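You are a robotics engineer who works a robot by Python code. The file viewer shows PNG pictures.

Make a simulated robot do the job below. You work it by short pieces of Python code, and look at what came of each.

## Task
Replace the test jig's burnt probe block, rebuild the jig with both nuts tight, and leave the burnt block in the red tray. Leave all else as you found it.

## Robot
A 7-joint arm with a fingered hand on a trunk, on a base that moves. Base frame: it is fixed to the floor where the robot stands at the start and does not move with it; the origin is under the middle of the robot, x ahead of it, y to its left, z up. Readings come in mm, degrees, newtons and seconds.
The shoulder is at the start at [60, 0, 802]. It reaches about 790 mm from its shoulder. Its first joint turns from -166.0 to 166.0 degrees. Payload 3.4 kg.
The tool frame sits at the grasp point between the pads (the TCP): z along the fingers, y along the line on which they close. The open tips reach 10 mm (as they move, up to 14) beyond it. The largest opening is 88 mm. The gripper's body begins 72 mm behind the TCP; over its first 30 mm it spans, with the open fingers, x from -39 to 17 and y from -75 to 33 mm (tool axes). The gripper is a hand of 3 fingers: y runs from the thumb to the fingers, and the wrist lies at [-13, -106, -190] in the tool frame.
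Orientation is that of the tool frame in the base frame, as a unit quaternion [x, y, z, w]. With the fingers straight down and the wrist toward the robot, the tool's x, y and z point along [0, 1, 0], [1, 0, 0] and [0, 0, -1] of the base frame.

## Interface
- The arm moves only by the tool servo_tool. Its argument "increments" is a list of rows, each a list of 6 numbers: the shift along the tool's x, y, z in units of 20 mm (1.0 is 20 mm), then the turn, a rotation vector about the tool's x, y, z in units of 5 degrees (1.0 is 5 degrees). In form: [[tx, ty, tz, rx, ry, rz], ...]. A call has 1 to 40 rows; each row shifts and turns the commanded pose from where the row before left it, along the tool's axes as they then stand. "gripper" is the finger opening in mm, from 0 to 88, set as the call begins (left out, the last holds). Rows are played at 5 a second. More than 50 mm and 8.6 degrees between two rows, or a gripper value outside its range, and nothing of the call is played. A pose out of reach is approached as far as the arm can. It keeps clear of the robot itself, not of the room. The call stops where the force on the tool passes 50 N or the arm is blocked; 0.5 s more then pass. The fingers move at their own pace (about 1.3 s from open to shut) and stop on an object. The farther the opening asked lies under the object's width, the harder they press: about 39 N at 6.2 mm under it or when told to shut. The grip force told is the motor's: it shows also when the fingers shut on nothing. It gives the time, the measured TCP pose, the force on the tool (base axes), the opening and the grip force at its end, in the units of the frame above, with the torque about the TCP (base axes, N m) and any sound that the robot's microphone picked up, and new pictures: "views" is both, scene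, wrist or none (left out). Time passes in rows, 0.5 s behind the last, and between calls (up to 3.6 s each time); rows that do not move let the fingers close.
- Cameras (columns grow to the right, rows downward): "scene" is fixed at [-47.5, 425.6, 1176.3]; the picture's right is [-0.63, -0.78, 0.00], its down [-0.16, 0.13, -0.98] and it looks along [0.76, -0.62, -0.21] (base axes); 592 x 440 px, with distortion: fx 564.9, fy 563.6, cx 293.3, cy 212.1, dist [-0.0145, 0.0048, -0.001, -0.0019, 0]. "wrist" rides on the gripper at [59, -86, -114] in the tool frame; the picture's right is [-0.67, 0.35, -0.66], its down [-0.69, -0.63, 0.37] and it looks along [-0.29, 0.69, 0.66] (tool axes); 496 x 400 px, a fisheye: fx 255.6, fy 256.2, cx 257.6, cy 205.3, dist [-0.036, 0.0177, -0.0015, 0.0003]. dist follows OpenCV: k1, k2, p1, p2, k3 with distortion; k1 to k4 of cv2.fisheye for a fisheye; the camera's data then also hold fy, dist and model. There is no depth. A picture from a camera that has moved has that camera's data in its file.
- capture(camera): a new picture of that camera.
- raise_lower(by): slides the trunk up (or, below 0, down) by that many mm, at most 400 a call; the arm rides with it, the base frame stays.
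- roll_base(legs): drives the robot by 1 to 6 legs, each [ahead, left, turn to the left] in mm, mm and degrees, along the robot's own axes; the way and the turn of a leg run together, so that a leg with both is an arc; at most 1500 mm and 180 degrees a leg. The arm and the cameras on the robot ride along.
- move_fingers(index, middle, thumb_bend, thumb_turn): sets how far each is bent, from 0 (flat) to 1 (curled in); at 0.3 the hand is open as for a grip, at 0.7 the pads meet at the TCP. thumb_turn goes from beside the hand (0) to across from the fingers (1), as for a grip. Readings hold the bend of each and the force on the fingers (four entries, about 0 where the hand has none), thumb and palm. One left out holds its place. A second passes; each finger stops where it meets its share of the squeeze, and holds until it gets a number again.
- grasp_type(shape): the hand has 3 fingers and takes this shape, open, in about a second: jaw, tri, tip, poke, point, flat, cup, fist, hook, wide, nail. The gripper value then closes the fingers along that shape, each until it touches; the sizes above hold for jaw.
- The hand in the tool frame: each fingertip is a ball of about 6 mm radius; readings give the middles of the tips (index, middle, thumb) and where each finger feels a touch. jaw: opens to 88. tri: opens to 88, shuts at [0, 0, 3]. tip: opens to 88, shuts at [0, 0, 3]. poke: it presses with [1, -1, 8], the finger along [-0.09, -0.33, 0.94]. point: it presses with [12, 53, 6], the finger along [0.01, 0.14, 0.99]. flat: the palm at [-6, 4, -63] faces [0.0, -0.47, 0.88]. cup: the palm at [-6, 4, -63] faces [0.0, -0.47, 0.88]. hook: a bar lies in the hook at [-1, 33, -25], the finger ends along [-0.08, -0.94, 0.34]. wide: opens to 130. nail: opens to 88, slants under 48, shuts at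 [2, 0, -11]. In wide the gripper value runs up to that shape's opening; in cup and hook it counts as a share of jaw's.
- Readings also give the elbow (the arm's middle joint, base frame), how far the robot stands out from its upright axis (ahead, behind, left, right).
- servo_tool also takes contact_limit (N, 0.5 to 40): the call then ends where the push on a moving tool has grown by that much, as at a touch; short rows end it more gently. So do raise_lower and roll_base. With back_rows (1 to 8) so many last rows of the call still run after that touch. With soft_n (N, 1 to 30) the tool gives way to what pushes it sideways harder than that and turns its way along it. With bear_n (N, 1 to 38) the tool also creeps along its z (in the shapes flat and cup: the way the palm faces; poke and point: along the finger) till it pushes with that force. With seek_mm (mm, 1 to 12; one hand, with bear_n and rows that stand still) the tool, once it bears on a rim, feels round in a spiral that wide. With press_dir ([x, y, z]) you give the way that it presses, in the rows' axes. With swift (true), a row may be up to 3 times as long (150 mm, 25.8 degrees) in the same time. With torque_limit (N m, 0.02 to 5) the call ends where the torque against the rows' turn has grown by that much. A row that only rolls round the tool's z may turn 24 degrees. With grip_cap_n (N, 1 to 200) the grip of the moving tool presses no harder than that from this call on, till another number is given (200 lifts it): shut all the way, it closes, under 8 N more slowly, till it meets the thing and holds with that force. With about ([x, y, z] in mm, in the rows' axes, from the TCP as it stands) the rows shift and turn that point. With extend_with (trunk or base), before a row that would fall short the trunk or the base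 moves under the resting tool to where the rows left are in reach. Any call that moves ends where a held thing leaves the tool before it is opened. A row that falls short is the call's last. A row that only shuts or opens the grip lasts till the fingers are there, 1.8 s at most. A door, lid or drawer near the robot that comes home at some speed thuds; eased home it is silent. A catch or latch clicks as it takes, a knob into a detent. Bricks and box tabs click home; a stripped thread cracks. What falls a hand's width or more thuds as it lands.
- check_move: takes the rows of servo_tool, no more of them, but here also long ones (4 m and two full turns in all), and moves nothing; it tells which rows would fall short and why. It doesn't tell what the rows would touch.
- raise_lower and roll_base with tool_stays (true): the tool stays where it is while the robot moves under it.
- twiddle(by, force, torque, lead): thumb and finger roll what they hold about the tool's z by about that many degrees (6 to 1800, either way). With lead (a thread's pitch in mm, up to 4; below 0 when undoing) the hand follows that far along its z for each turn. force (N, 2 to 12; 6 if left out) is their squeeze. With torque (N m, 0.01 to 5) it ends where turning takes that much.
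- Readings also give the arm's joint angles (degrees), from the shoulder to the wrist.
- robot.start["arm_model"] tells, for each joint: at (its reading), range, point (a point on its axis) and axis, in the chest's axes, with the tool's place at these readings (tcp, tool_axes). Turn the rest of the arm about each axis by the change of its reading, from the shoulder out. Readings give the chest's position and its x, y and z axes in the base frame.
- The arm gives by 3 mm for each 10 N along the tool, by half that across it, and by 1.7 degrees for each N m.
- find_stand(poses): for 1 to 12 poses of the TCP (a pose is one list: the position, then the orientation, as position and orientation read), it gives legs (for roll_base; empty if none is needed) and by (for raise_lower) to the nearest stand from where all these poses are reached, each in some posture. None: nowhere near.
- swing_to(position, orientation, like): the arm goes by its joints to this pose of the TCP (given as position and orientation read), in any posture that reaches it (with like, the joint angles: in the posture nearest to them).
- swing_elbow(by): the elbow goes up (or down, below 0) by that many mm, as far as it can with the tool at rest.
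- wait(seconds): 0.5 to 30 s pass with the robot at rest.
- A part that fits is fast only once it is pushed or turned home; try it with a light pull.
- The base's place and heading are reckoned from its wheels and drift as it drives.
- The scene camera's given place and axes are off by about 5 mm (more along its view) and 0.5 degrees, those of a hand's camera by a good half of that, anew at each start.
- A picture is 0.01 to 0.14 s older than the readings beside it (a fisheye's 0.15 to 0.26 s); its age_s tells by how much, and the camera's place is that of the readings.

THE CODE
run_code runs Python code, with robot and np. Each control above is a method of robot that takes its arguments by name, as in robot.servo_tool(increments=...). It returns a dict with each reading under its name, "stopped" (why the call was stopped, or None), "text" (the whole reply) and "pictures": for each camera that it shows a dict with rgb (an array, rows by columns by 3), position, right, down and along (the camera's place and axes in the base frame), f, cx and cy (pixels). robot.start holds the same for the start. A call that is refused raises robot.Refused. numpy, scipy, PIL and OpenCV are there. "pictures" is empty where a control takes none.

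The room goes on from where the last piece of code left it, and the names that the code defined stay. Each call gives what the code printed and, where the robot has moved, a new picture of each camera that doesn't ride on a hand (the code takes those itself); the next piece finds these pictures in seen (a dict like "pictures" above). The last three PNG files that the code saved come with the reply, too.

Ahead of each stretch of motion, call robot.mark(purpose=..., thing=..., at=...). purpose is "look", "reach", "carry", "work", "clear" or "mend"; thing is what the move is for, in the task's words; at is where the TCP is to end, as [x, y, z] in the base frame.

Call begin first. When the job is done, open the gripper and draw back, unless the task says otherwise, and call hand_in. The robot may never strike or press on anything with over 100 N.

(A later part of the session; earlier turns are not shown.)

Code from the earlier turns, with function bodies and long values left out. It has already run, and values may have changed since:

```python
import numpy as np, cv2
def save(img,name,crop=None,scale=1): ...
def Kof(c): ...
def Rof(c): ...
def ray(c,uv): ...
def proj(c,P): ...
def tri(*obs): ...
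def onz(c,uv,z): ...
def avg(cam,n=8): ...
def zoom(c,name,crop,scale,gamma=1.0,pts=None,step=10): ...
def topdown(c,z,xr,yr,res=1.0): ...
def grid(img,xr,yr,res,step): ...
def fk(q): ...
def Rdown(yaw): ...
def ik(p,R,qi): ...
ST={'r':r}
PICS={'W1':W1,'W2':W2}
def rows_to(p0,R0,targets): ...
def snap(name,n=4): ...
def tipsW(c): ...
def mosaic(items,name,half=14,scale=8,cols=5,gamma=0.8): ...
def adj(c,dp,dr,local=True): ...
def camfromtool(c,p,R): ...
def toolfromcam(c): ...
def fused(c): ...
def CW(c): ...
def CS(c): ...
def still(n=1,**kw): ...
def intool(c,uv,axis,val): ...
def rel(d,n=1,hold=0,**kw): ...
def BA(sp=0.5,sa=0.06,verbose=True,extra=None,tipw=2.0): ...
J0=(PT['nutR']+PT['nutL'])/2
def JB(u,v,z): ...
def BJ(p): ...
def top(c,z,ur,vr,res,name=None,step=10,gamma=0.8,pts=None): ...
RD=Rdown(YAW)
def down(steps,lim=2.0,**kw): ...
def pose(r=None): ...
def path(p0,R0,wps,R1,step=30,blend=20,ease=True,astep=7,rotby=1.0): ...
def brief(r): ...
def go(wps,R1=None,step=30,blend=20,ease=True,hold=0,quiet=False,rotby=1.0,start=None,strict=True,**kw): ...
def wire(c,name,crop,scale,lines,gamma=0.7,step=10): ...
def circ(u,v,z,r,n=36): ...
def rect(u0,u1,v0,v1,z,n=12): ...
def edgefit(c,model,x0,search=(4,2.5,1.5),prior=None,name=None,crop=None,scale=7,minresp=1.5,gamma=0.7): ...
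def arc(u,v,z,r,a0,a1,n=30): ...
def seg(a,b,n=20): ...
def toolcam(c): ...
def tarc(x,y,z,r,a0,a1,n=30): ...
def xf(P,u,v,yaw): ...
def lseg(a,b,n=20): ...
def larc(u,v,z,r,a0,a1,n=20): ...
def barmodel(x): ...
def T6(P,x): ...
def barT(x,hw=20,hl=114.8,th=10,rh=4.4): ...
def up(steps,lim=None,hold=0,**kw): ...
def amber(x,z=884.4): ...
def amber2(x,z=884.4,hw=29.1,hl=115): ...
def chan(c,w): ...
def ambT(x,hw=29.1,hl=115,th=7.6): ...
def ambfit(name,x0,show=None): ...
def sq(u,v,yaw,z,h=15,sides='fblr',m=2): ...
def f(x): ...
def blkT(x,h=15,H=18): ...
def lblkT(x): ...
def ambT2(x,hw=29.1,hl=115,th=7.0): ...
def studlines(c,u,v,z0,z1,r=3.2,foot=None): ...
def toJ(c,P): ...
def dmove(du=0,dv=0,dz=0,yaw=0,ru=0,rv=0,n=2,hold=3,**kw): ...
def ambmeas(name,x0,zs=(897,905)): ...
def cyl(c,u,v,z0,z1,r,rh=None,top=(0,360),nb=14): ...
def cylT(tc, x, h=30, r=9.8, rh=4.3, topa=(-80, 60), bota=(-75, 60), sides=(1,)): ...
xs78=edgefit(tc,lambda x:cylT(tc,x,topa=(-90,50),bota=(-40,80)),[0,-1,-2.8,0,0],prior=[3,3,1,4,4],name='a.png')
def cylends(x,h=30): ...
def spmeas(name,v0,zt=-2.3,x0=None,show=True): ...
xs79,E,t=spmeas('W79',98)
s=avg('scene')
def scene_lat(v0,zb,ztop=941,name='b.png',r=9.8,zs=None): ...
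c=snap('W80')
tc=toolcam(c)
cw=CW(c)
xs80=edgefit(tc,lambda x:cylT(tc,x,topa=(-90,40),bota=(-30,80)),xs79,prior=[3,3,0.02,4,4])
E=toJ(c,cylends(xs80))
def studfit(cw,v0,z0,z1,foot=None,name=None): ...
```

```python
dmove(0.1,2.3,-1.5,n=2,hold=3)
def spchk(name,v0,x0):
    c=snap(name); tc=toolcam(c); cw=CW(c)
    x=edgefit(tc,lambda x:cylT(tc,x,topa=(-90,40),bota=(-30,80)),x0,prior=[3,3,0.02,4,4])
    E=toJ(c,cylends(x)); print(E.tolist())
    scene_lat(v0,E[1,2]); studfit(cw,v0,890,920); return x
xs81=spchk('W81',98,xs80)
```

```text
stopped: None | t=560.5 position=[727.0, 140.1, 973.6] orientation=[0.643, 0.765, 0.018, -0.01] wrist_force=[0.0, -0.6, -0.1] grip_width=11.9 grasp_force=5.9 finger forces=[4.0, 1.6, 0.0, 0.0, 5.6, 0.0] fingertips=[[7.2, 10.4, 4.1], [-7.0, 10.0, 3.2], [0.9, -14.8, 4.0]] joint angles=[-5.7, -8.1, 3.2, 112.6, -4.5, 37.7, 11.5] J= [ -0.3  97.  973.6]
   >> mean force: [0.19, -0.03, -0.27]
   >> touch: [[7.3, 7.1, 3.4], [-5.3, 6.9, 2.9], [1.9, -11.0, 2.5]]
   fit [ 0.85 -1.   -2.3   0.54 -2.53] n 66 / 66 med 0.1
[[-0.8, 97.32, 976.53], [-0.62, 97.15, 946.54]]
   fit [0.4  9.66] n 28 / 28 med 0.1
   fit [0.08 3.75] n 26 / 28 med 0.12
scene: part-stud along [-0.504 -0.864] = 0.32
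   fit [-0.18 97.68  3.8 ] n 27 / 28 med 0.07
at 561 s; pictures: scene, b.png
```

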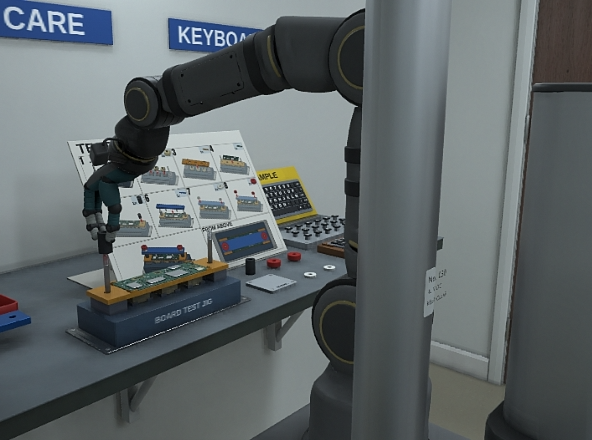

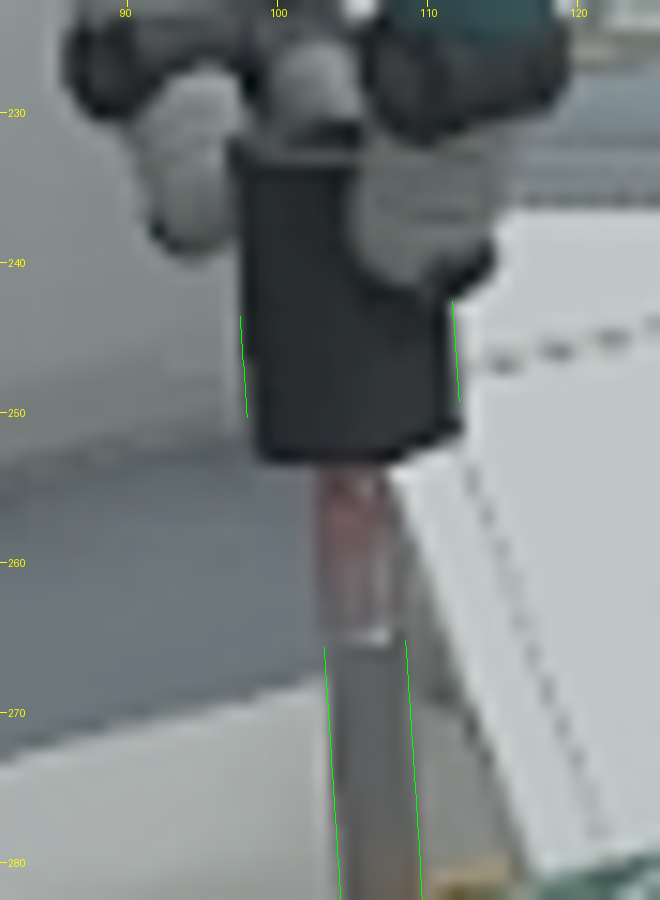

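```python
r=dmove(0.1,0.6,-12,n=8,hold=0,contact_limit=2.0)
if not r['stopped']:
    r=dmove(0.2,0.6,-42,n=10,hold=0,contact_limit=3.0)
if not r['stopped']:
    r=dmove(0,0,-12,n=8,hold=2,contact_limit=2.5)
r=robot.wait(seconds=0.5); ST['r']=r; brief(r)
c=snap('W82'); zoom(c,'w82.png',(150,170,330,330),6,0.7)
s=avg('scene'); zoom(s,'b.png',(75,235,145,320),11,0.8)
```

```text
stopped: None | t=562.7 position=[725.1, 140.9, 961.6] orientation=[0.643, 0.765, 0.019, -0.009] wrist_force=[0.3, 0.2, 0.1] grip_width=11.3 grasp_force=5.1 finger forces=[4.3, 1.7, 0.0, 0.0, 4.6, 0.1] fingertips=[[7.2, 10.4, 4.1], [-6.2, 10.8, 3.2], [-0.5, -15.3, 3.2]] joint angles=[-5.7, -7.9, 3.4, 114.8, -4.9, 35.3, 12.0] J= [ -2.   98.2 961.6]
   >> touch: [[6.8, 7.2, 4.6], [-4.8, 7.2, 2.3], [1.1, -10.4, 2.6]]
stopped: stopped in row 4: the force on the tool changed by as much as was asked; the commanded pose now lies on the row's line, as far along as the tool got | t=563.9 position=[727.0, 141.3, 955.0] orientation=[0.643, 0.765, 0.019, -0.01] wrist_force=[-0.4, 0.4, 0.8] grip_width=12.7 grasp_force=6.3 finger forces=[5.5, 1.6, 0.0, 0.0, 6.8, 0.1] fingertips=[[7.9, 11.1, 2.4], [-6.2, 10.8, 3.2], [0.5, -15.3, 1.6]] joint angles=[-5.6, -7.5, 3.4, 115.4, -4.9, 34.3, 12.1] J= [ -0.1  98.2 955. ]
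   >> touch: [[6.9, 6.7, 2.7], [-5.7, 6.8, 3.0], [2.1, -10.4, 3.4]]
stopped: None | t=564.4 position=[727.0, 141.3, 955.1] orientation=[0.643, 0.765, 0.018, -0.01] wrist_force=[0.3, 0.2, -0.8] grip_width=12.8 grasp_force=7.3 finger forces=[5.6, 1.5, 0.1, 0.1, 6.8, 0.0] fingertips=[[7.3, 11.2, 3.0], [-6.2, 10.8, 3.2], [0.5, -15.3, 1.6]] joint angles=[-5.6, -7.5, 3.4, 115.4, -4.9, 34.3, 12.1] J= [ -0.1  98.2 955.1]
   >> mean force: [-0.34, 0.16, 0.49]
   >> touch: [[6.9, 7.2, 3.0], [-5.4, 6.9, 3.1], [1.9, -10.1, 3.4]]
at 564 s; pictures: scene, w82.png, b.png
```

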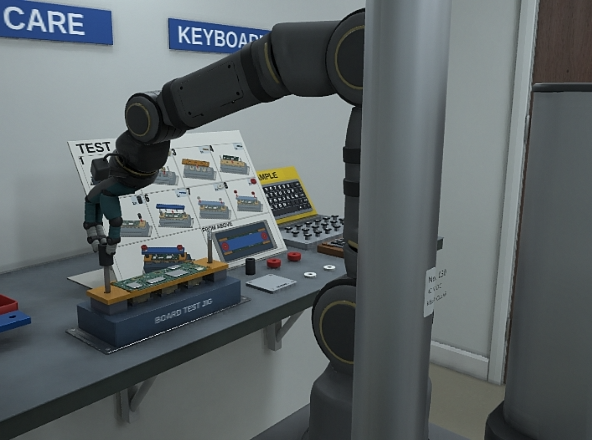

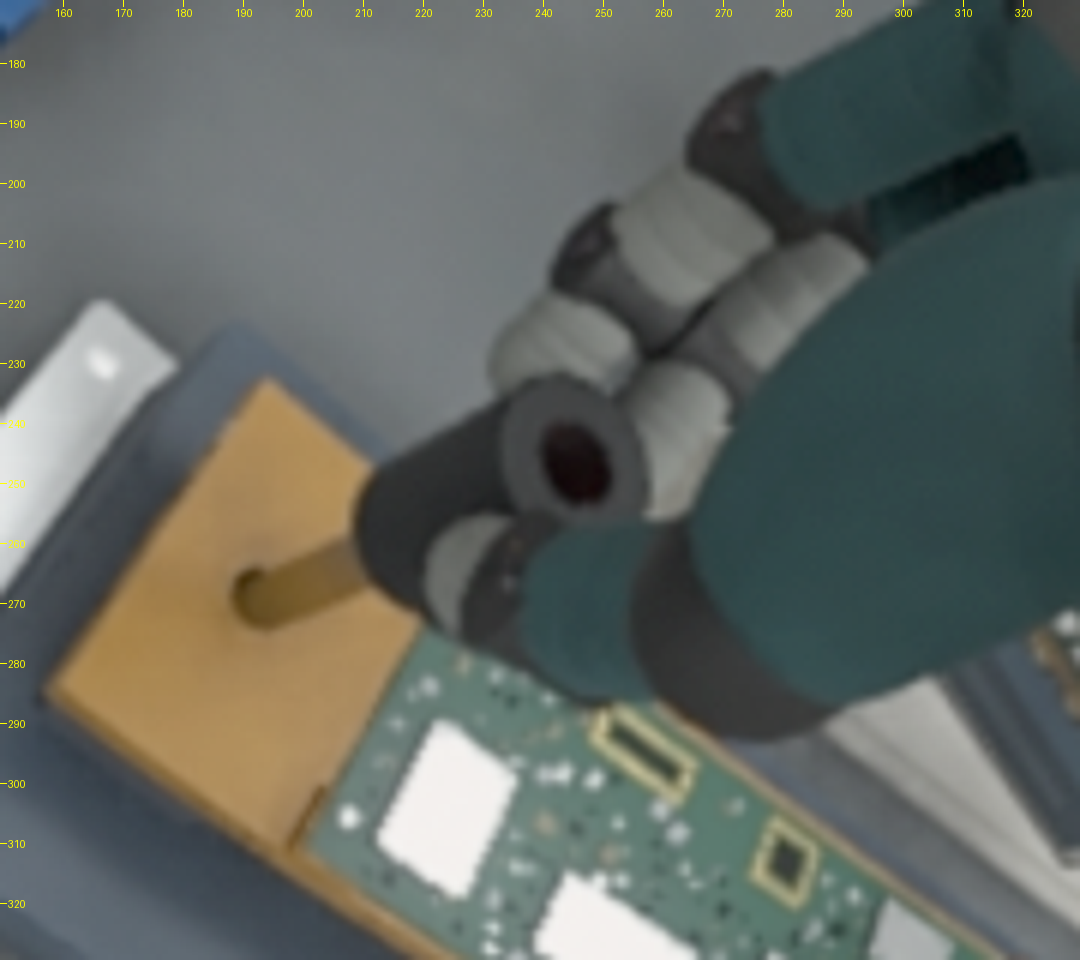

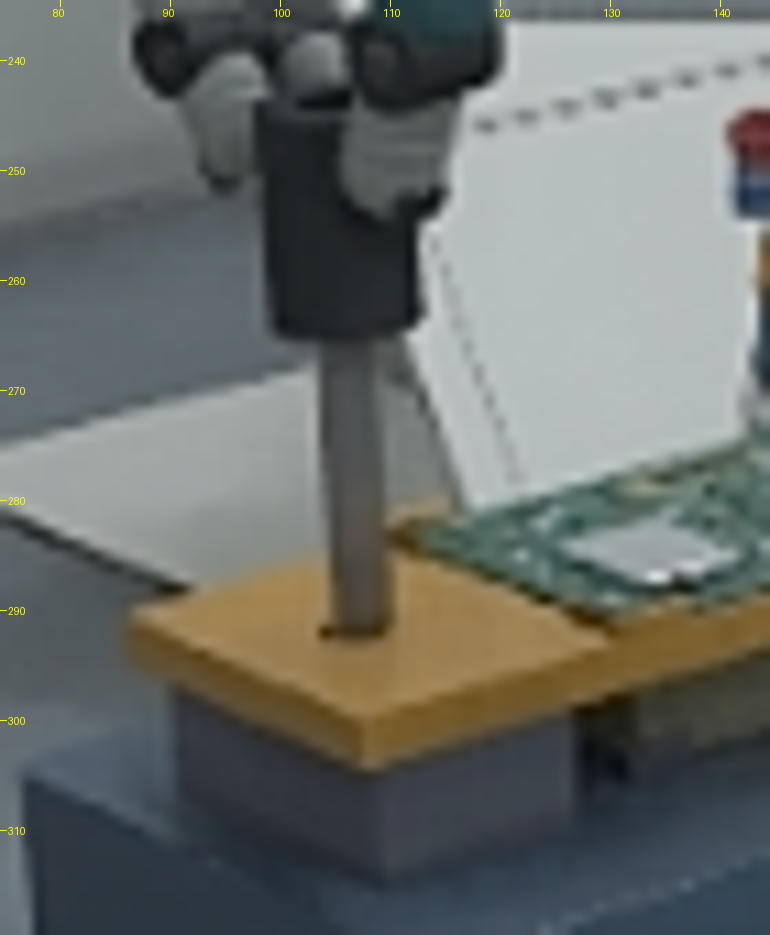

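```python
c=PICS['W82']; tc=toolcam(c)
xs82=edgefit(tc,lambda x:cylT(tc,x,topa=(-90,40),bota=(-30,80)),xs81,prior=[3,3,0.5,4,4]); print(toJ(c,cylends(xs82)))
r=dmove(-0.45,0.2,-1,n=1,hold=0)
r=dmove(0,0.1,-6,n=4,hold=0,contact_limit=3.0)
if not r['stopped']:
    r=dmove(0,0.3,-29,n=8,hold=0,contact_limit=3.0)
if not r['stopped']:
    r=dmove(0,0,-11,n=8,hold=2,contact_limit=2.5)
r=robot.wait(seconds=0.5); ST['r']=r; brief(r)
c=snap('W83'); zoom(c,'w83.png',(150,170,330,330),6,0.7)
s=avg('scene'); zoom(s,'b.png',(75,235,145,320),11,0.8)
```

```text
fit [ 1.28 -0.95 -2.87  0.31 -3.3 ] n 66 / 66 med 0.1
[[ -1.41  98.58 958.23]
 [ -1.12  98.   928.24]]
stopped: None | t=565.0 position=[725.5, 142.3, 954.7] orientation=[0.643, 0.765, 0.019, -0.009] wrist_force=[0.0, 0.4, -0.3] grip_width=12.8 grasp_force=7.0 finger forces=[5.7, 1.8, 0.0, 0.0, 6.7, 0.1] fingertips=[[7.3, 11.2, 3.0], [-6.2, 10.8, 3.2], [0.5, -15.3, 1.6]] joint angles=[-5.6, -7.5, 3.5, 115.7, -5.1, 34.1, 12.3] J= [ -1.4  99.5 954.7]
   >> touch: [[6.7, 6.9, 3.2], [-5.2, 6.7, 3.5], [1.9, -10.8, 2.6]]
stopped: None | t=566.1 position=[724.8, 141.9, 950.2] orientation=[0.643, 0.765, 0.018, -0.01] wrist_force=[0.9, 0.7, -0.2] grip_width=12.6 grasp_force=6.8 finger forces=[5.1, 1.7, 0.1, 0.0, 6.2, 0.0] fingertips=[[7.3, 11.2, 3.0], [-6.2, 10.8, 3.2], [0.1, -15.1, 3.6]] joint angles=[-5.6, -7.3, 3.5, 116.2, -5.2, 33.3, 12.5] J= [ -2.1  99.2 950.2]
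   >> touch: [[6.4, 6.6, 2.5], [-4.9, 6.9, 3.4], [1.5, -11.2, 3.4]]
stopped: None | t=568.1 position=[725.7, 142.1, 920.7] orientation=[0.643, 0.765, 0.018, -0.01] wrist_force=[2.4, -0.2, 0.7] grip_width=12.8 grasp_force=8.4 finger forces=[6.7, 2.3, 0.1, 0.1, 7.0, 0.0] fingertips=[[7.3, 11.2, 3.0], [-8.1, 10.7, 2.9], [0.4, -14.3, 2.1]] joint angles=[-5.4, -5.7, 3.9, 120.0, -6.5, 28.0, 14.0] J= [ -1.2  99.2 920.7]
   >> touch: [[6.7, 8.2, 2.6], [-6.1, 6.7, 3.1], [0.9, -10.4, 2.0]]
stopped: stopped in row 9: the force on the tool changed by as much as was asked; the commanded pose now lies on the row's line, as far along as the tool got | t=570.4 position=[725.3, 141.5, 911.0] orientation=[0.643, 0.765, 0.02, -0.01] wrist_force=[0.7, 0.2, 2.3] grip_width=13.1 grasp_force=7.8 finger forces=[6.4, 1.9, 0.0, 0.0, 7.7, 0.0] fingertips=[[7.3, 11.2, 3.0], [-8.1, 10.7, 2.9], [0.4, -14.3, 2.1]] joint angles=[-5.2, -4.9, 4.0, 121.1, -6.8, 26.1, 14.3] J= [ -1.7  98.7 911. ]
   >> touch: [[5.8, 7.4, 2.7], [-6.3, 6.7, 3.5], [1.0, -10.3, 2.5]]
stopped: None | t=570.9 position=[725.4, 141.5, 911.1] orientation=[0.643, 0.765, 0.02, -0.01] wrist_force=[-0.1, 0.2, 1.6] grip_width=13.1 grasp_force=8.4 finger forces=[6.4, 1.8, 0.1, 0.1, 7.7, 0.0] fingertips=[[7.3, 11.2, 3.0], [-8.1, 10.7, 2.9], [0.4, -14.3, 2.1]] joint angles=[-5.2, -4.9, 4.0, 121.1, -6.8, 26.1, 14.3] J= [ -1.6  98.7 911.1]
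   >> mean force: [-0.19, 0.34, 1.46]
   >> touch: [[6.0, 8.4, 3.3], [-6.5, 6.5, 3.9], [1.3, -9.5, 1.2]]
at 571 s; pictures: scene, w83.png, b.png
```

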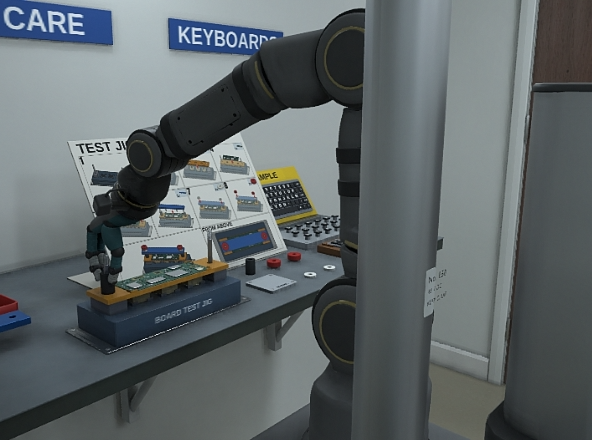

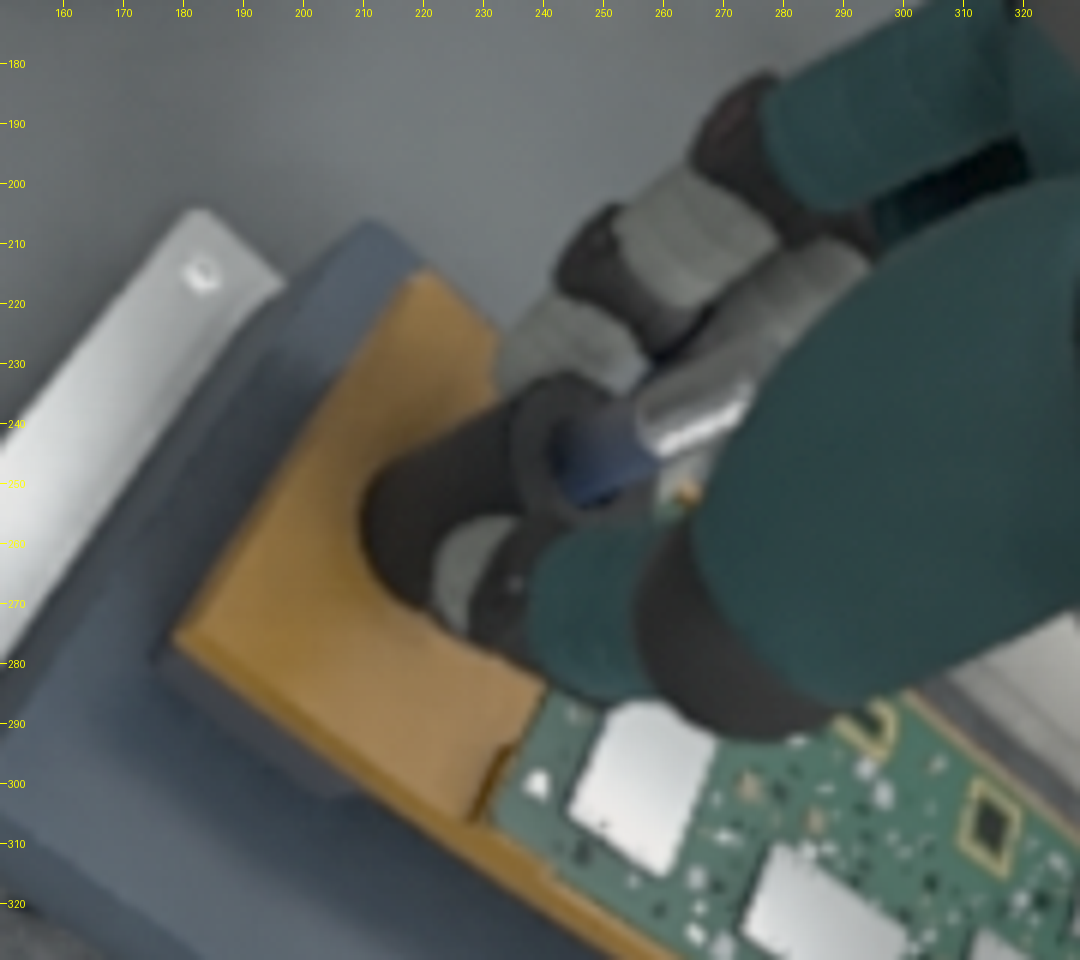

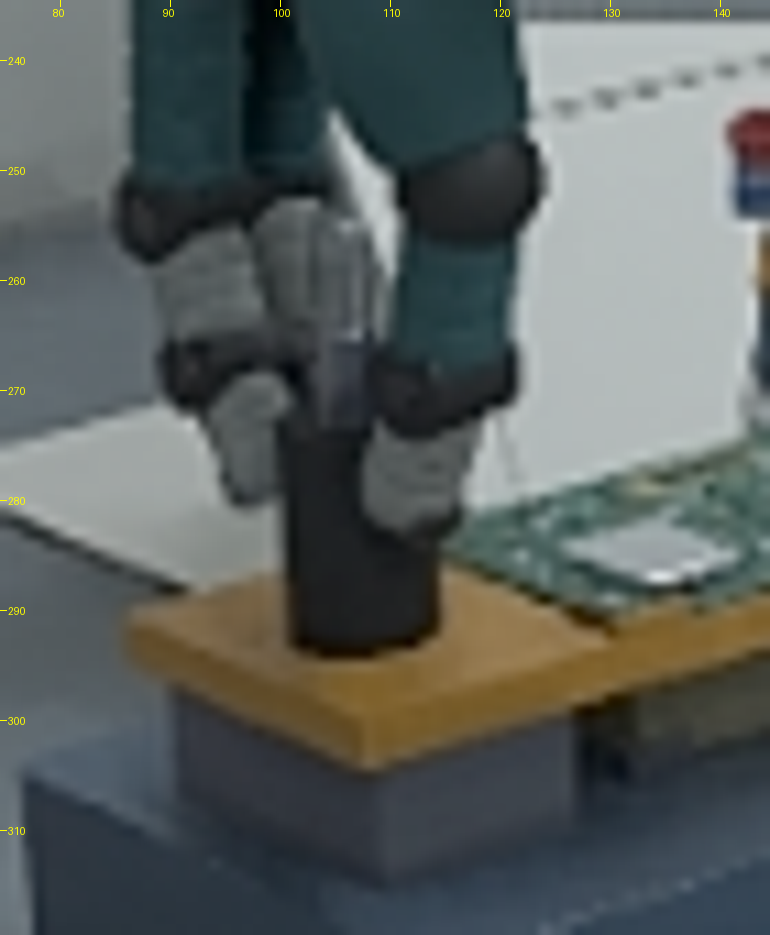

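```python
robot.mark(purpose='clear',thing='left spacer',at=JB(-1,98,965).tolist())
r=still(1,gripper=40)
robot.mark(purpose='reach',thing='right spacer',at=JB(48,-239.5,847).tolist())
r=go([JB(-1,98.5,985),JB(30,-200,985),JB(48,-239.5,930),JB(48,-239.5,876)],RD,step=30,blend=25,hold=4)
c=snap('W84'); cw=CW(c)
x=edgefit(cw,lambda x:cyl(cw,x[0],x[1],x[2],x[2]+30,x[3],x[4]),[48,-239.5,819.7,9.8,4.3],prior=[5,5,0.5,1,1],search=(6,4,2.5,1.5),name='c.png')
zoom(c,'w84.png',(0,0,496,400),2,0.7)
```

```text
stopped: None | t=572.4 position=[725.4, 141.4, 910.6] orientation=[0.643, 0.765, 0.018, -0.01] wrist_force=[-0.5, -0.6, 0.1] grip_width=38.6 grasp_force=0.0 finger forces=[0.0, 0.1, 0.1, 0.0, 0.0, 0.0] fingertips=[[6.6, 26.5, 3.8], [-7.4, 24.6, 2.6], [1.2, -27.0, 1.9]] joint angles=[-5.2, -4.9, 4.0, 121.1, -6.9, 26.1, 14.3] J= [ -1.6  98.6 910.6]
   >> mean force: [0.08, -0.15, 0.63]
stopped: None | t=577.2 position=[833.5, -182.9, 875.7] orientation=[0.642, 0.767, 0.002, 0.001] wrist_force=[0.0, 1.1, -0.4] grip_width=39.6 grasp_force=0.2 finger forces=[0.1, 0.1, 0.0, 0.1, 0.0, 0.1] fingertips=[[6.6, 26.5, 3.8], [-6.6, 25.2, 3.2], [1.2, -27.0, 1.9]] joint angles=[24.8, 29.9, -17.8, 84.0, 46.3, 45.8, -66.2] J= [  48.3 -239.6  875.7]
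   >> mean force: [0.27, 0.08, -0.02]
   err [ 0.7 -0.5 -0. ] ang [ 0.09 -0.25  0.1 ] J [  48.5 -240.1  876. ]
   fit [  47.41 -240.82  819.24    9.71    4.35] n 72 / 72 med 0.1
at 577 s; pictures: scene, c.png, w84.png
```

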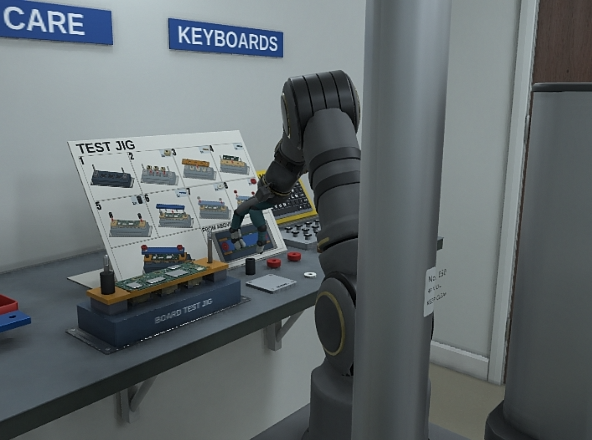

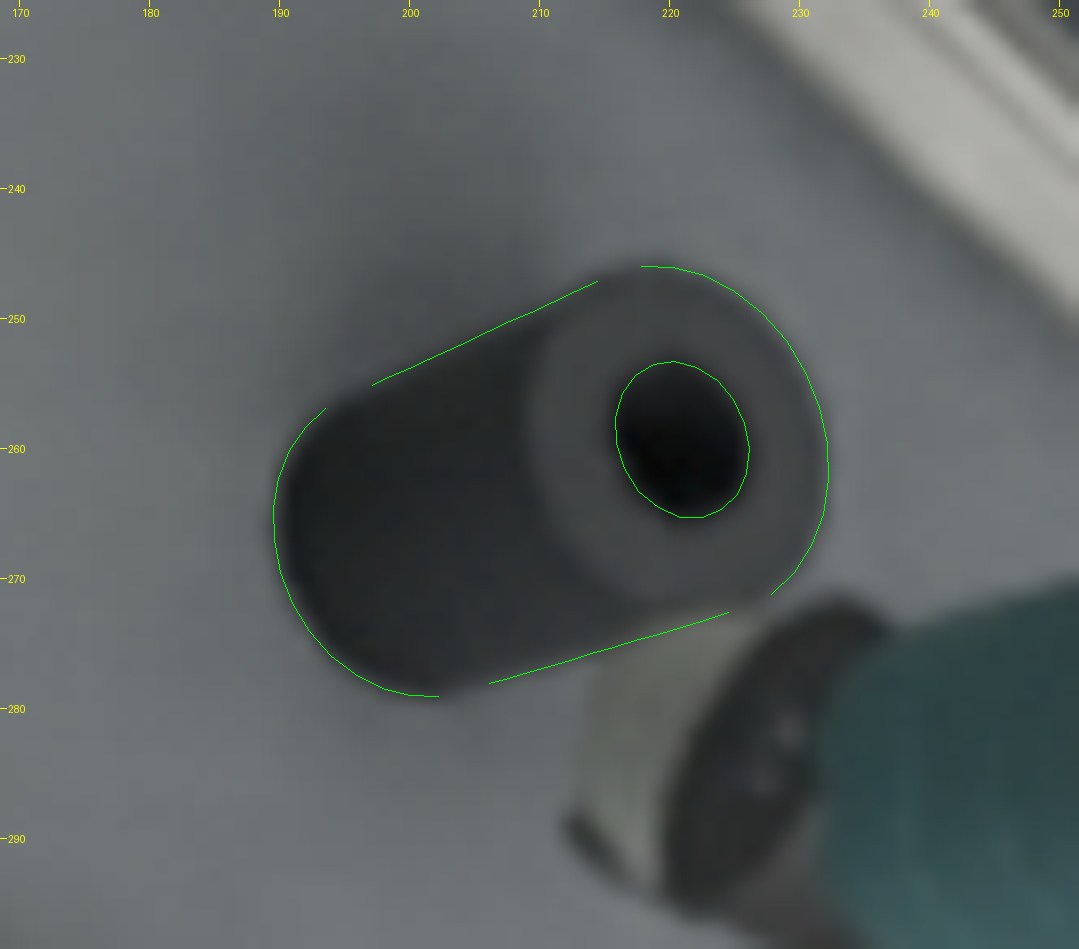

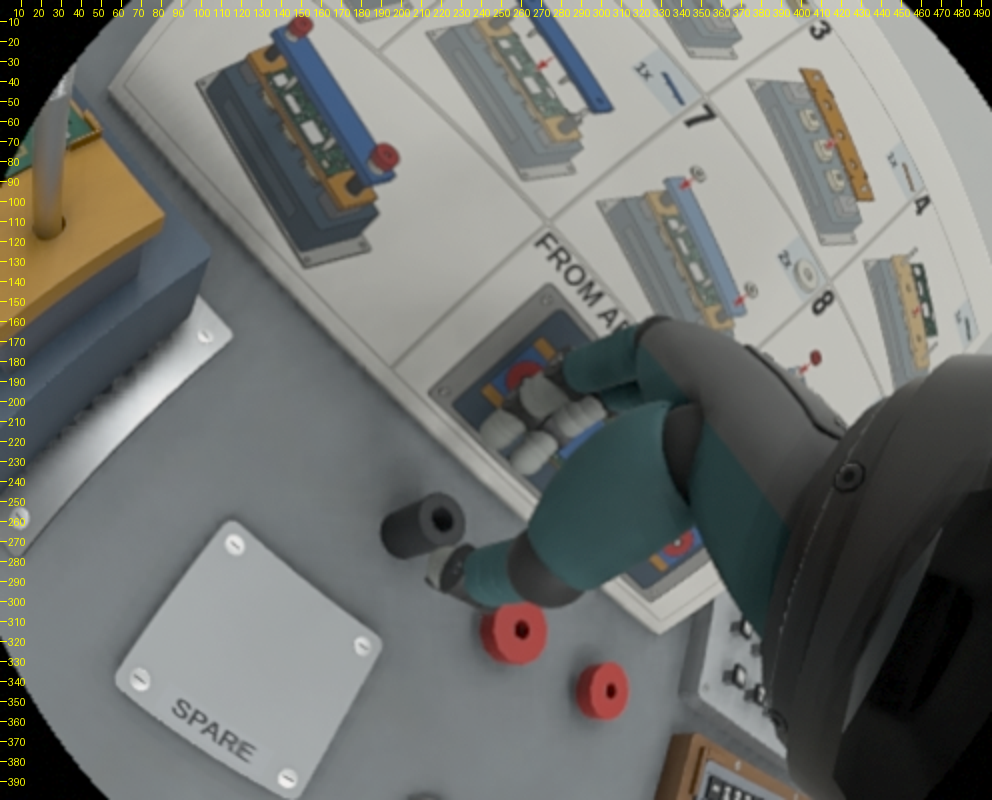

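```python
r=go([JB(48.2,-241.0,862),JB(48.2,-241.0,846.3)],RD,step=10,hold=1)
r=still(4,gripper=0,grip_cap_n=8)
c=snap('W85'); tc=toolcam(c); zt=float(BJ(fused(c)[0])[2]-849.5); print('zt',zt)
xs85=edgefit(tc,lambda x:cylT(tc,x,topa=(-90,40),bota=(-30,80)),[0.3,-0.8,zt,0,0],prior=[3,3,0.3,4,4],name='c.png'); print(toJ(c,cylends(xs85)))
assert 10<r['grip_width']<15 and r['grasp_force']>3
robot.mark(purpose='carry',thing='right spacer',at=JB(0,-98,912).tolist())
r=go([JB(48,-241,900),JB(35,-205,1000),JB(0.8,-98.3,1003),JB(0.8,-98.3,991)],RD,step=26,blend=40,hold=5)
c=snap('W86')
xs86,E,t=spmeas('W86',-98,zt=xs85[2],x0=xs85)
scene_lat(-98,E[1,2])
```

```text
stopped: None | t=578.8 position=[832.8, -183.5, 844.5] orientation=[0.642, 0.767, -0.003, -0.001] wrist_force=[-0.3, 0.7, -0.3] grip_width=39.6 grasp_force=0.0 finger forces=[0.0, 0.0, 0.1, 0.0, 0.0, 0.0] fingertips=[[6.6, 26.5, 3.8], [-6.6, 25.2, 3.2], [1.2, -27.0, 1.9]] joint angles=[25.9, 32.2, -16.1, 86.1, 48.6, 42.2, -69.8] J= [  47.5 -240.   844.5]
   err [-0.1  0.  -1. ] ang [-0.19  0.22  0.09] J [  48.1 -241.   845.3]
stopped: None | t=581.0 position=[832.9, -183.5, 844.8] orientation=[0.642, 0.767, -0.002, 0.0] wrist_force=[0.4, -0.4, -0.5] grip_width=12.2 grasp_force=6.2 finger forces=[3.2, 2.7, 0.0, 0.0, 5.6, 0.1] fingertips=[[6.8, 9.3, 2.9], [-6.8, 11.1, 2.9], [-1.5, -14.5, 2.4]] joint angles=[25.9, 32.1, -16.1, 86.1, 48.6, 42.2, -69.9] J= [  47.6 -240.   844.8]
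   >> mean force: [0.01, 0.06, 0.26]
   >> touch: [[4.8, 6.8, 2.8], [-6.3, 7.5, 2.5], [-1.3, -10.4, 2.5]]
zt -3.8999999999999773
   fit [-1.03 -0.86 -3.66  1.1  -0.26] n 65 / 66 med 0.1
[[  47.35 -242.01  849.31]
 [  46.71 -242.24  819.32]]
stopped: None | t=585.6 position=[761.2, -51.6, 993.2] orientation=[0.642, 0.767, -0.001, -0.002] wrist_force=[-0.1, 0.5, 0.3] grip_width=12.8 grasp_force=7.9 finger forces=[4.6, 3.3, 0.0, 0.1, 7.5, 0.0] fingertips=[[8.3, 7.8, 3.3], [-8.7, 10.8, 3.3], [-1.0, -15.0, 2.5]] joint angles=[6.9, -1.3, -17.0, 101.5, 19.6, 47.6, -34.1] J= [  0.  -97.7 993.2]
   >> mean force: [0.12, 0.17, -0.2]
   >> touch: [[5.4, 3.9, 2.5], [-5.6, 7.9, 3.0], [-2.1, -10.0, 1.3]]
   err [-0.2  0.4  1.4] ang [0.03 0.29 0.08] J [  0.7 -97.9 992.4]
   fit [-1.66 -0.46 -3.66  1.2  -0.75] n 65 / 66 med 0.1
spacer top/bottom [[0.21, -99.53, 996.11], [-0.56, -99.88, 966.12]]
   fit [  0.5  -96.89   3.12] n 30 / 30 med 0.09
bottom-stud [-1.06 -2.99] top-stud [-0.29 -2.64] gap 23.120000000000005 TCP [  0.7 -97.9 992.4]
   fit [1.81 9.57] n 28 / 28 med 0.02
   fit [-0.08  3.53] n 28 / 28 med 0.09
scene: part-stud along [-0.651 -0.759] = 1.89
at 586 s; pictures: scene, c.png, a.png, b.png
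```

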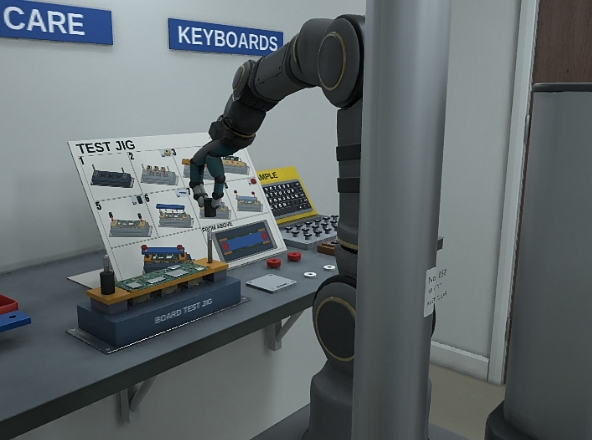

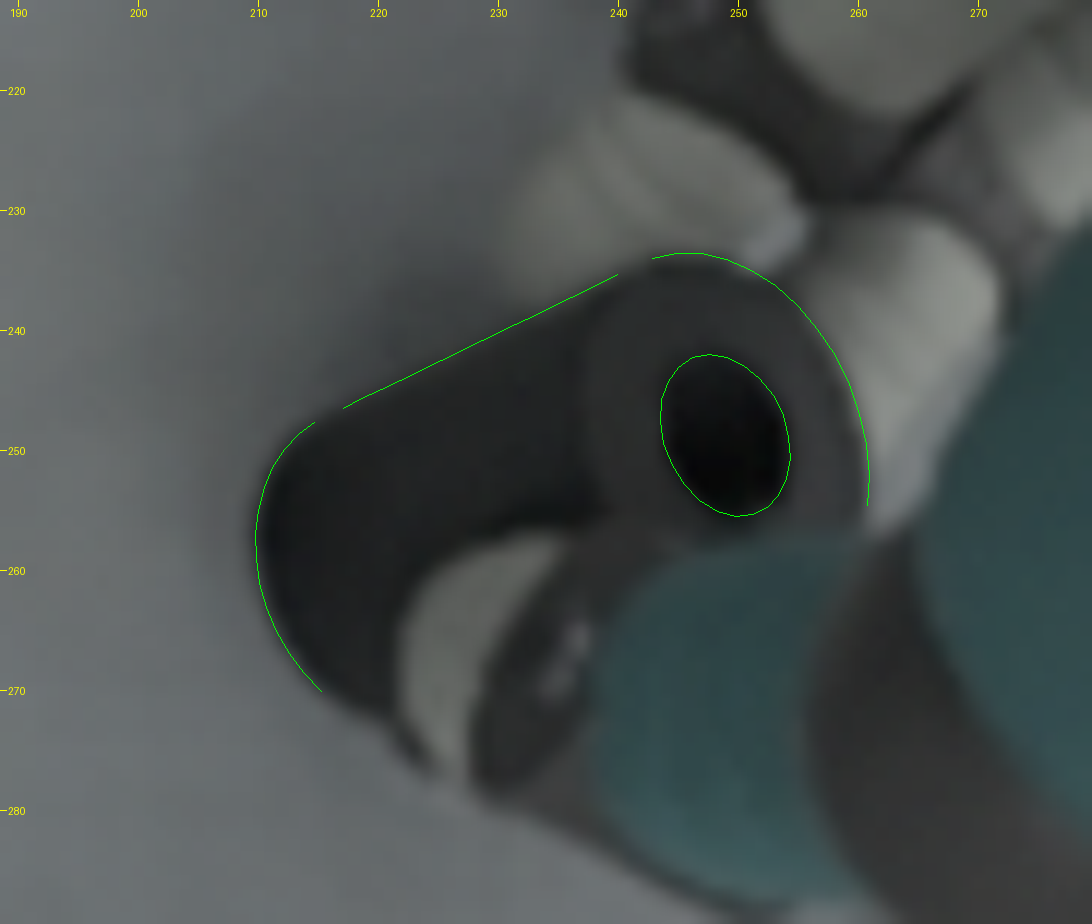

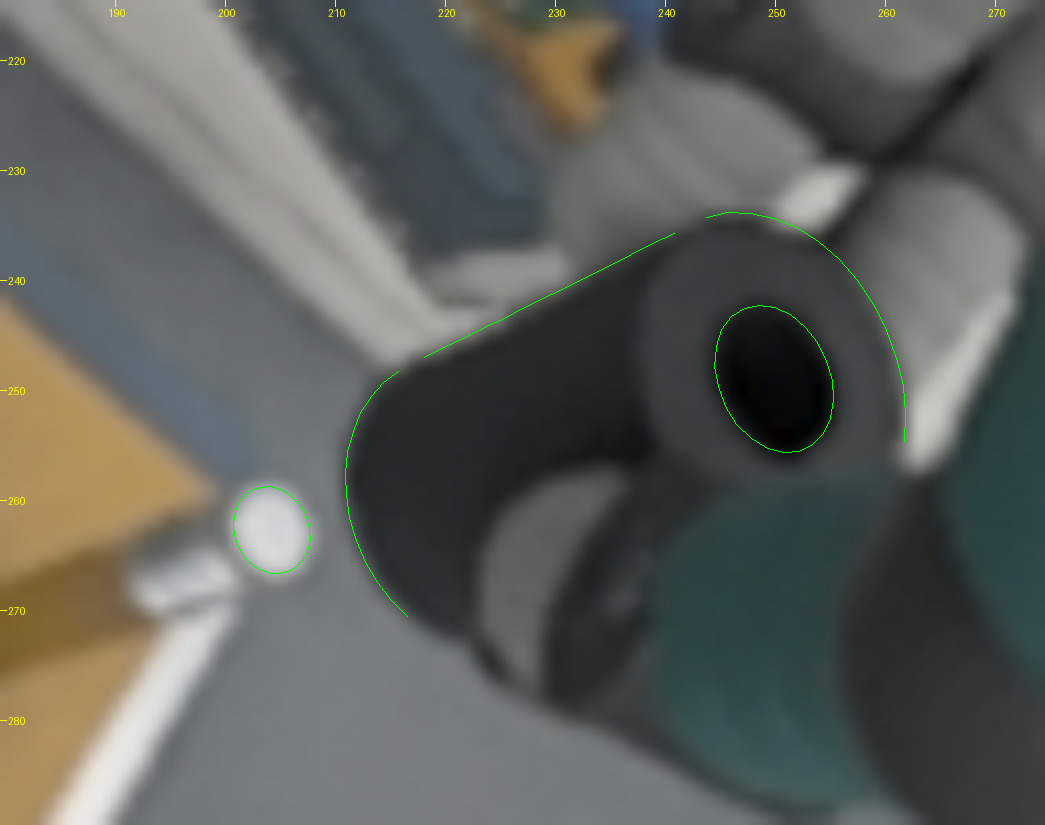

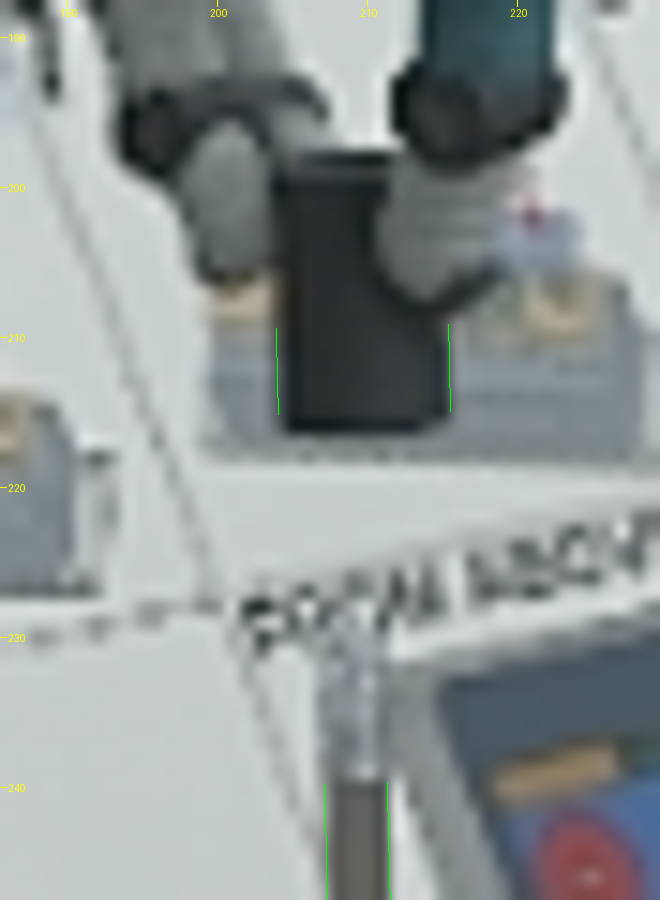

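```python
dmove(0.3,2.3,-19.5,ru=0.5,rv=-1.0,n=4,hold=3)
xs87=spchk('W87',-98,xs86)
print(studfit(CW(PICS['W86']),-98,890,920))
```

```text
stopped: None | t=587.1 position=[762.9, -49.2, 971.7] orientation=[0.642, 0.767, 0.008, 0.001] wrist_force=[-0.5, 0.6, 0.3] grip_width=12.8 grasp_force=7.9 finger forces=[4.5, 3.6, 0.0, 0.0, 7.7, 0.0] fingertips=[[8.3, 7.8, 3.3], [-8.7, 10.8, 3.3], [-1.0, -15.0, 2.5]] joint angles=[6.8, -1.4, -17.0, 105.7, 22.2, 42.8, -36.8] J= [  2.1 -95.6 971.7]
   >> mean force: [-0.2, 0.06, -0.13]
   >> touch: [[5.2, 4.9, 2.8], [-5.9, 7.2, 2.3], [-1.6, -9.7, 1.7]]
   fit [-1.7  -0.46 -3.66  1.12 -0.6 ] n 65 / 66 med 0.11
[[1.37, -97.53, 975.54], [1.21, -97.63, 945.55]]
   fit [-1.1   9.72] n 28 / 28 med 0.1
   fit [-0.07  3.52] n 28 / 28 med 0.09
scene: part-stud along [-0.651 -0.759] = -1.02
   fit [  0.11 -97.84   3.75] n 26 / 28 med 0.09
   fit [  0.46 -96.88   3.75] n 26 / 28 med 0.0
[  0.4625661  -96.87656394   3.75214621]
at 587 s; pictures: scene, b.png
```

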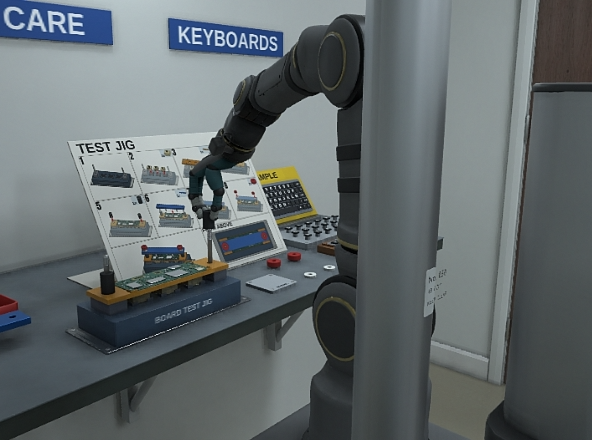

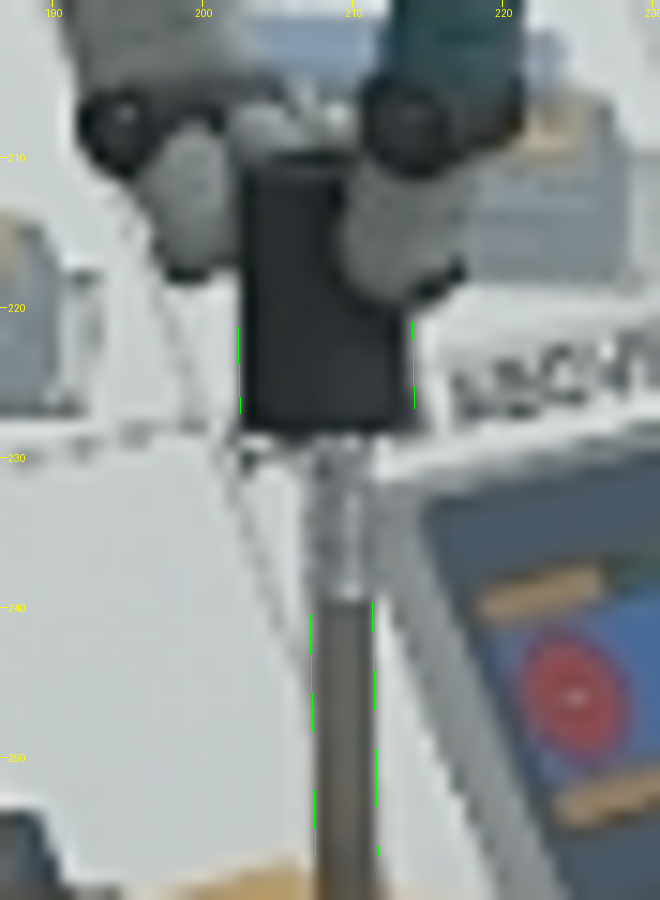

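```python
r=dmove(-0.9,-0.3,-1,n=1,hold=0)
r=dmove(0,0.1,-18,n=10,hold=0,contact_limit=2.5)
if not r['stopped']:
    r=dmove(0,0.3,-33,n=8,hold=0,contact_limit=3.0)
if not r['stopped']:
    r=dmove(0,0,-13,n=9,hold=2,contact_limit=2.5)
r=robot.wait(seconds=0.5); ST['r']=r; brief(r)
c=snap('W88'); zoom(c,'w88.png',(150,170,330,330),6,0.7)
s=avg('scene'); zoom(s,'b.png',(175,205,245,290),11,0.8)
```

```text
stopped: None | t=587.7 position=[762.4, -48.6, 971.4] orientation=[0.643, 0.766, 0.008, 0.002] wrist_force=[0.4, 0.3, -0.1] grip_width=12.7 grasp_force=7.7 finger forces=[5.0, 3.7, 0.0, 0.0, 7.7, 0.1] fingertips=[[8.3, 7.8, 3.3], [-7.5, 10.8, 3.1], [0.3, -15.1, 2.1]] joint angles=[6.8, -1.6, -17.0, 106.1, 22.3, 42.6, -37.0] J= [  1.7 -94.9 971.4]
   >> touch: [[6.3, 5.5, 2.3], [-6.1, 6.9, 3.2], [-0.9, -10.2, 0.9]]
stopped: None | t=590.2 position=[762.2, -49.8, 952.6] orientation=[0.643, 0.766, 0.008, 0.001] wrist_force=[0.4, 0.2, -0.8] grip_width=12.7 grasp_force=7.5 finger forces=[4.8, 3.7, 0.0, 0.1, 7.7, 0.0] fingertips=[[8.3, 7.8, 3.3], [-7.5, 10.8, 3.1], [0.3, -15.1, 2.1]] joint angles=[6.9, -0.6, -17.2, 108.5, 24.4, 39.7, -39.5] J= [  1.3 -96.1 952.6]
   >> touch: [[7.0, 6.1, 2.7], [-6.0, 7.6, 2.8], [-1.0, -11.3, 2.0]]
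stopped: None | t=592.2 position=[762.0, -48.9, 920.7] orientation=[0.643, 0.766, 0.007, 0.003] wrist_force=[-0.9, -1.7, -0.3] grip_width=12.7 grasp_force=8.2 finger forces=[4.1, 3.8, 0.0, 0.1, 8.2, 0.0] fingertips=[[8.3, 7.8, 3.3], [-7.5, 10.8, 3.1], [0.3, -15.1, 2.1]] joint angles=[7.0, 1.1, -17.2, 112.6, 28.4, 34.6, -44.1] J= [  1.3 -95.2 920.7]
   >> touch: [[5.1, 6.1, 2.7], [-5.4, 6.6, 2.1], [-0.5, -11.6, 2.0]]
stopped: stopped in row 10: the force on the tool changed by as much as was asked; the commanded pose now lies on the row's line, as far along as the tool got | t=594.8 position=[762.1, -48.3, 910.3] orientation=[0.642, 0.767, 0.008, 0.002] wrist_force=[-0.8, -0.1, 0.6] grip_width=12.8 grasp_force=8.4 finger forces=[4.8, 3.8, 0.0, 0.0, 8.2, 0.1] fingertips=[[8.3, 7.8, 3.3], [-7.5, 10.8, 3.1], [0.3, -15.1, 2.1]] joint angles=[7.3, 1.9, -17.1, 113.9, 30.4, 33.0, -46.3] J= [  1.5 -94.6 910.3]
   >> touch: [[4.5, 5.3, 2.5], [-5.6, 7.2, 3.0], [-0.4, -10.8, 2.4]]
stopped: None | t=595.3 position=[762.2, -48.4, 910.4] orientation=[0.642, 0.767, 0.008, 0.002] wrist_force=[-1.1, 0.4, 2.1] grip_width=12.8 grasp_force=8.2 finger forces=[4.8, 3.8, 0.1, 0.0, 8.2, 0.0] fingertips=[[8.3, 7.8, 3.3], [-7.5, 10.8, 3.1], [0.3, -15.1, 2.1]] joint angles=[7.3, 1.9, -17.1, 113.9, 30.4, 33.0, -46.3] J= [  1.5 -94.7 910.4]
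   >> mean force: [-0.32, 0.51, 1.05]
   >> touch: [[5.4, 5.7, 2.9], [-5.3, 7.4, 3.3], [-1.6, -11.2, 1.5]]
at 595 s; pictures: scene, w88.png, b.png
```

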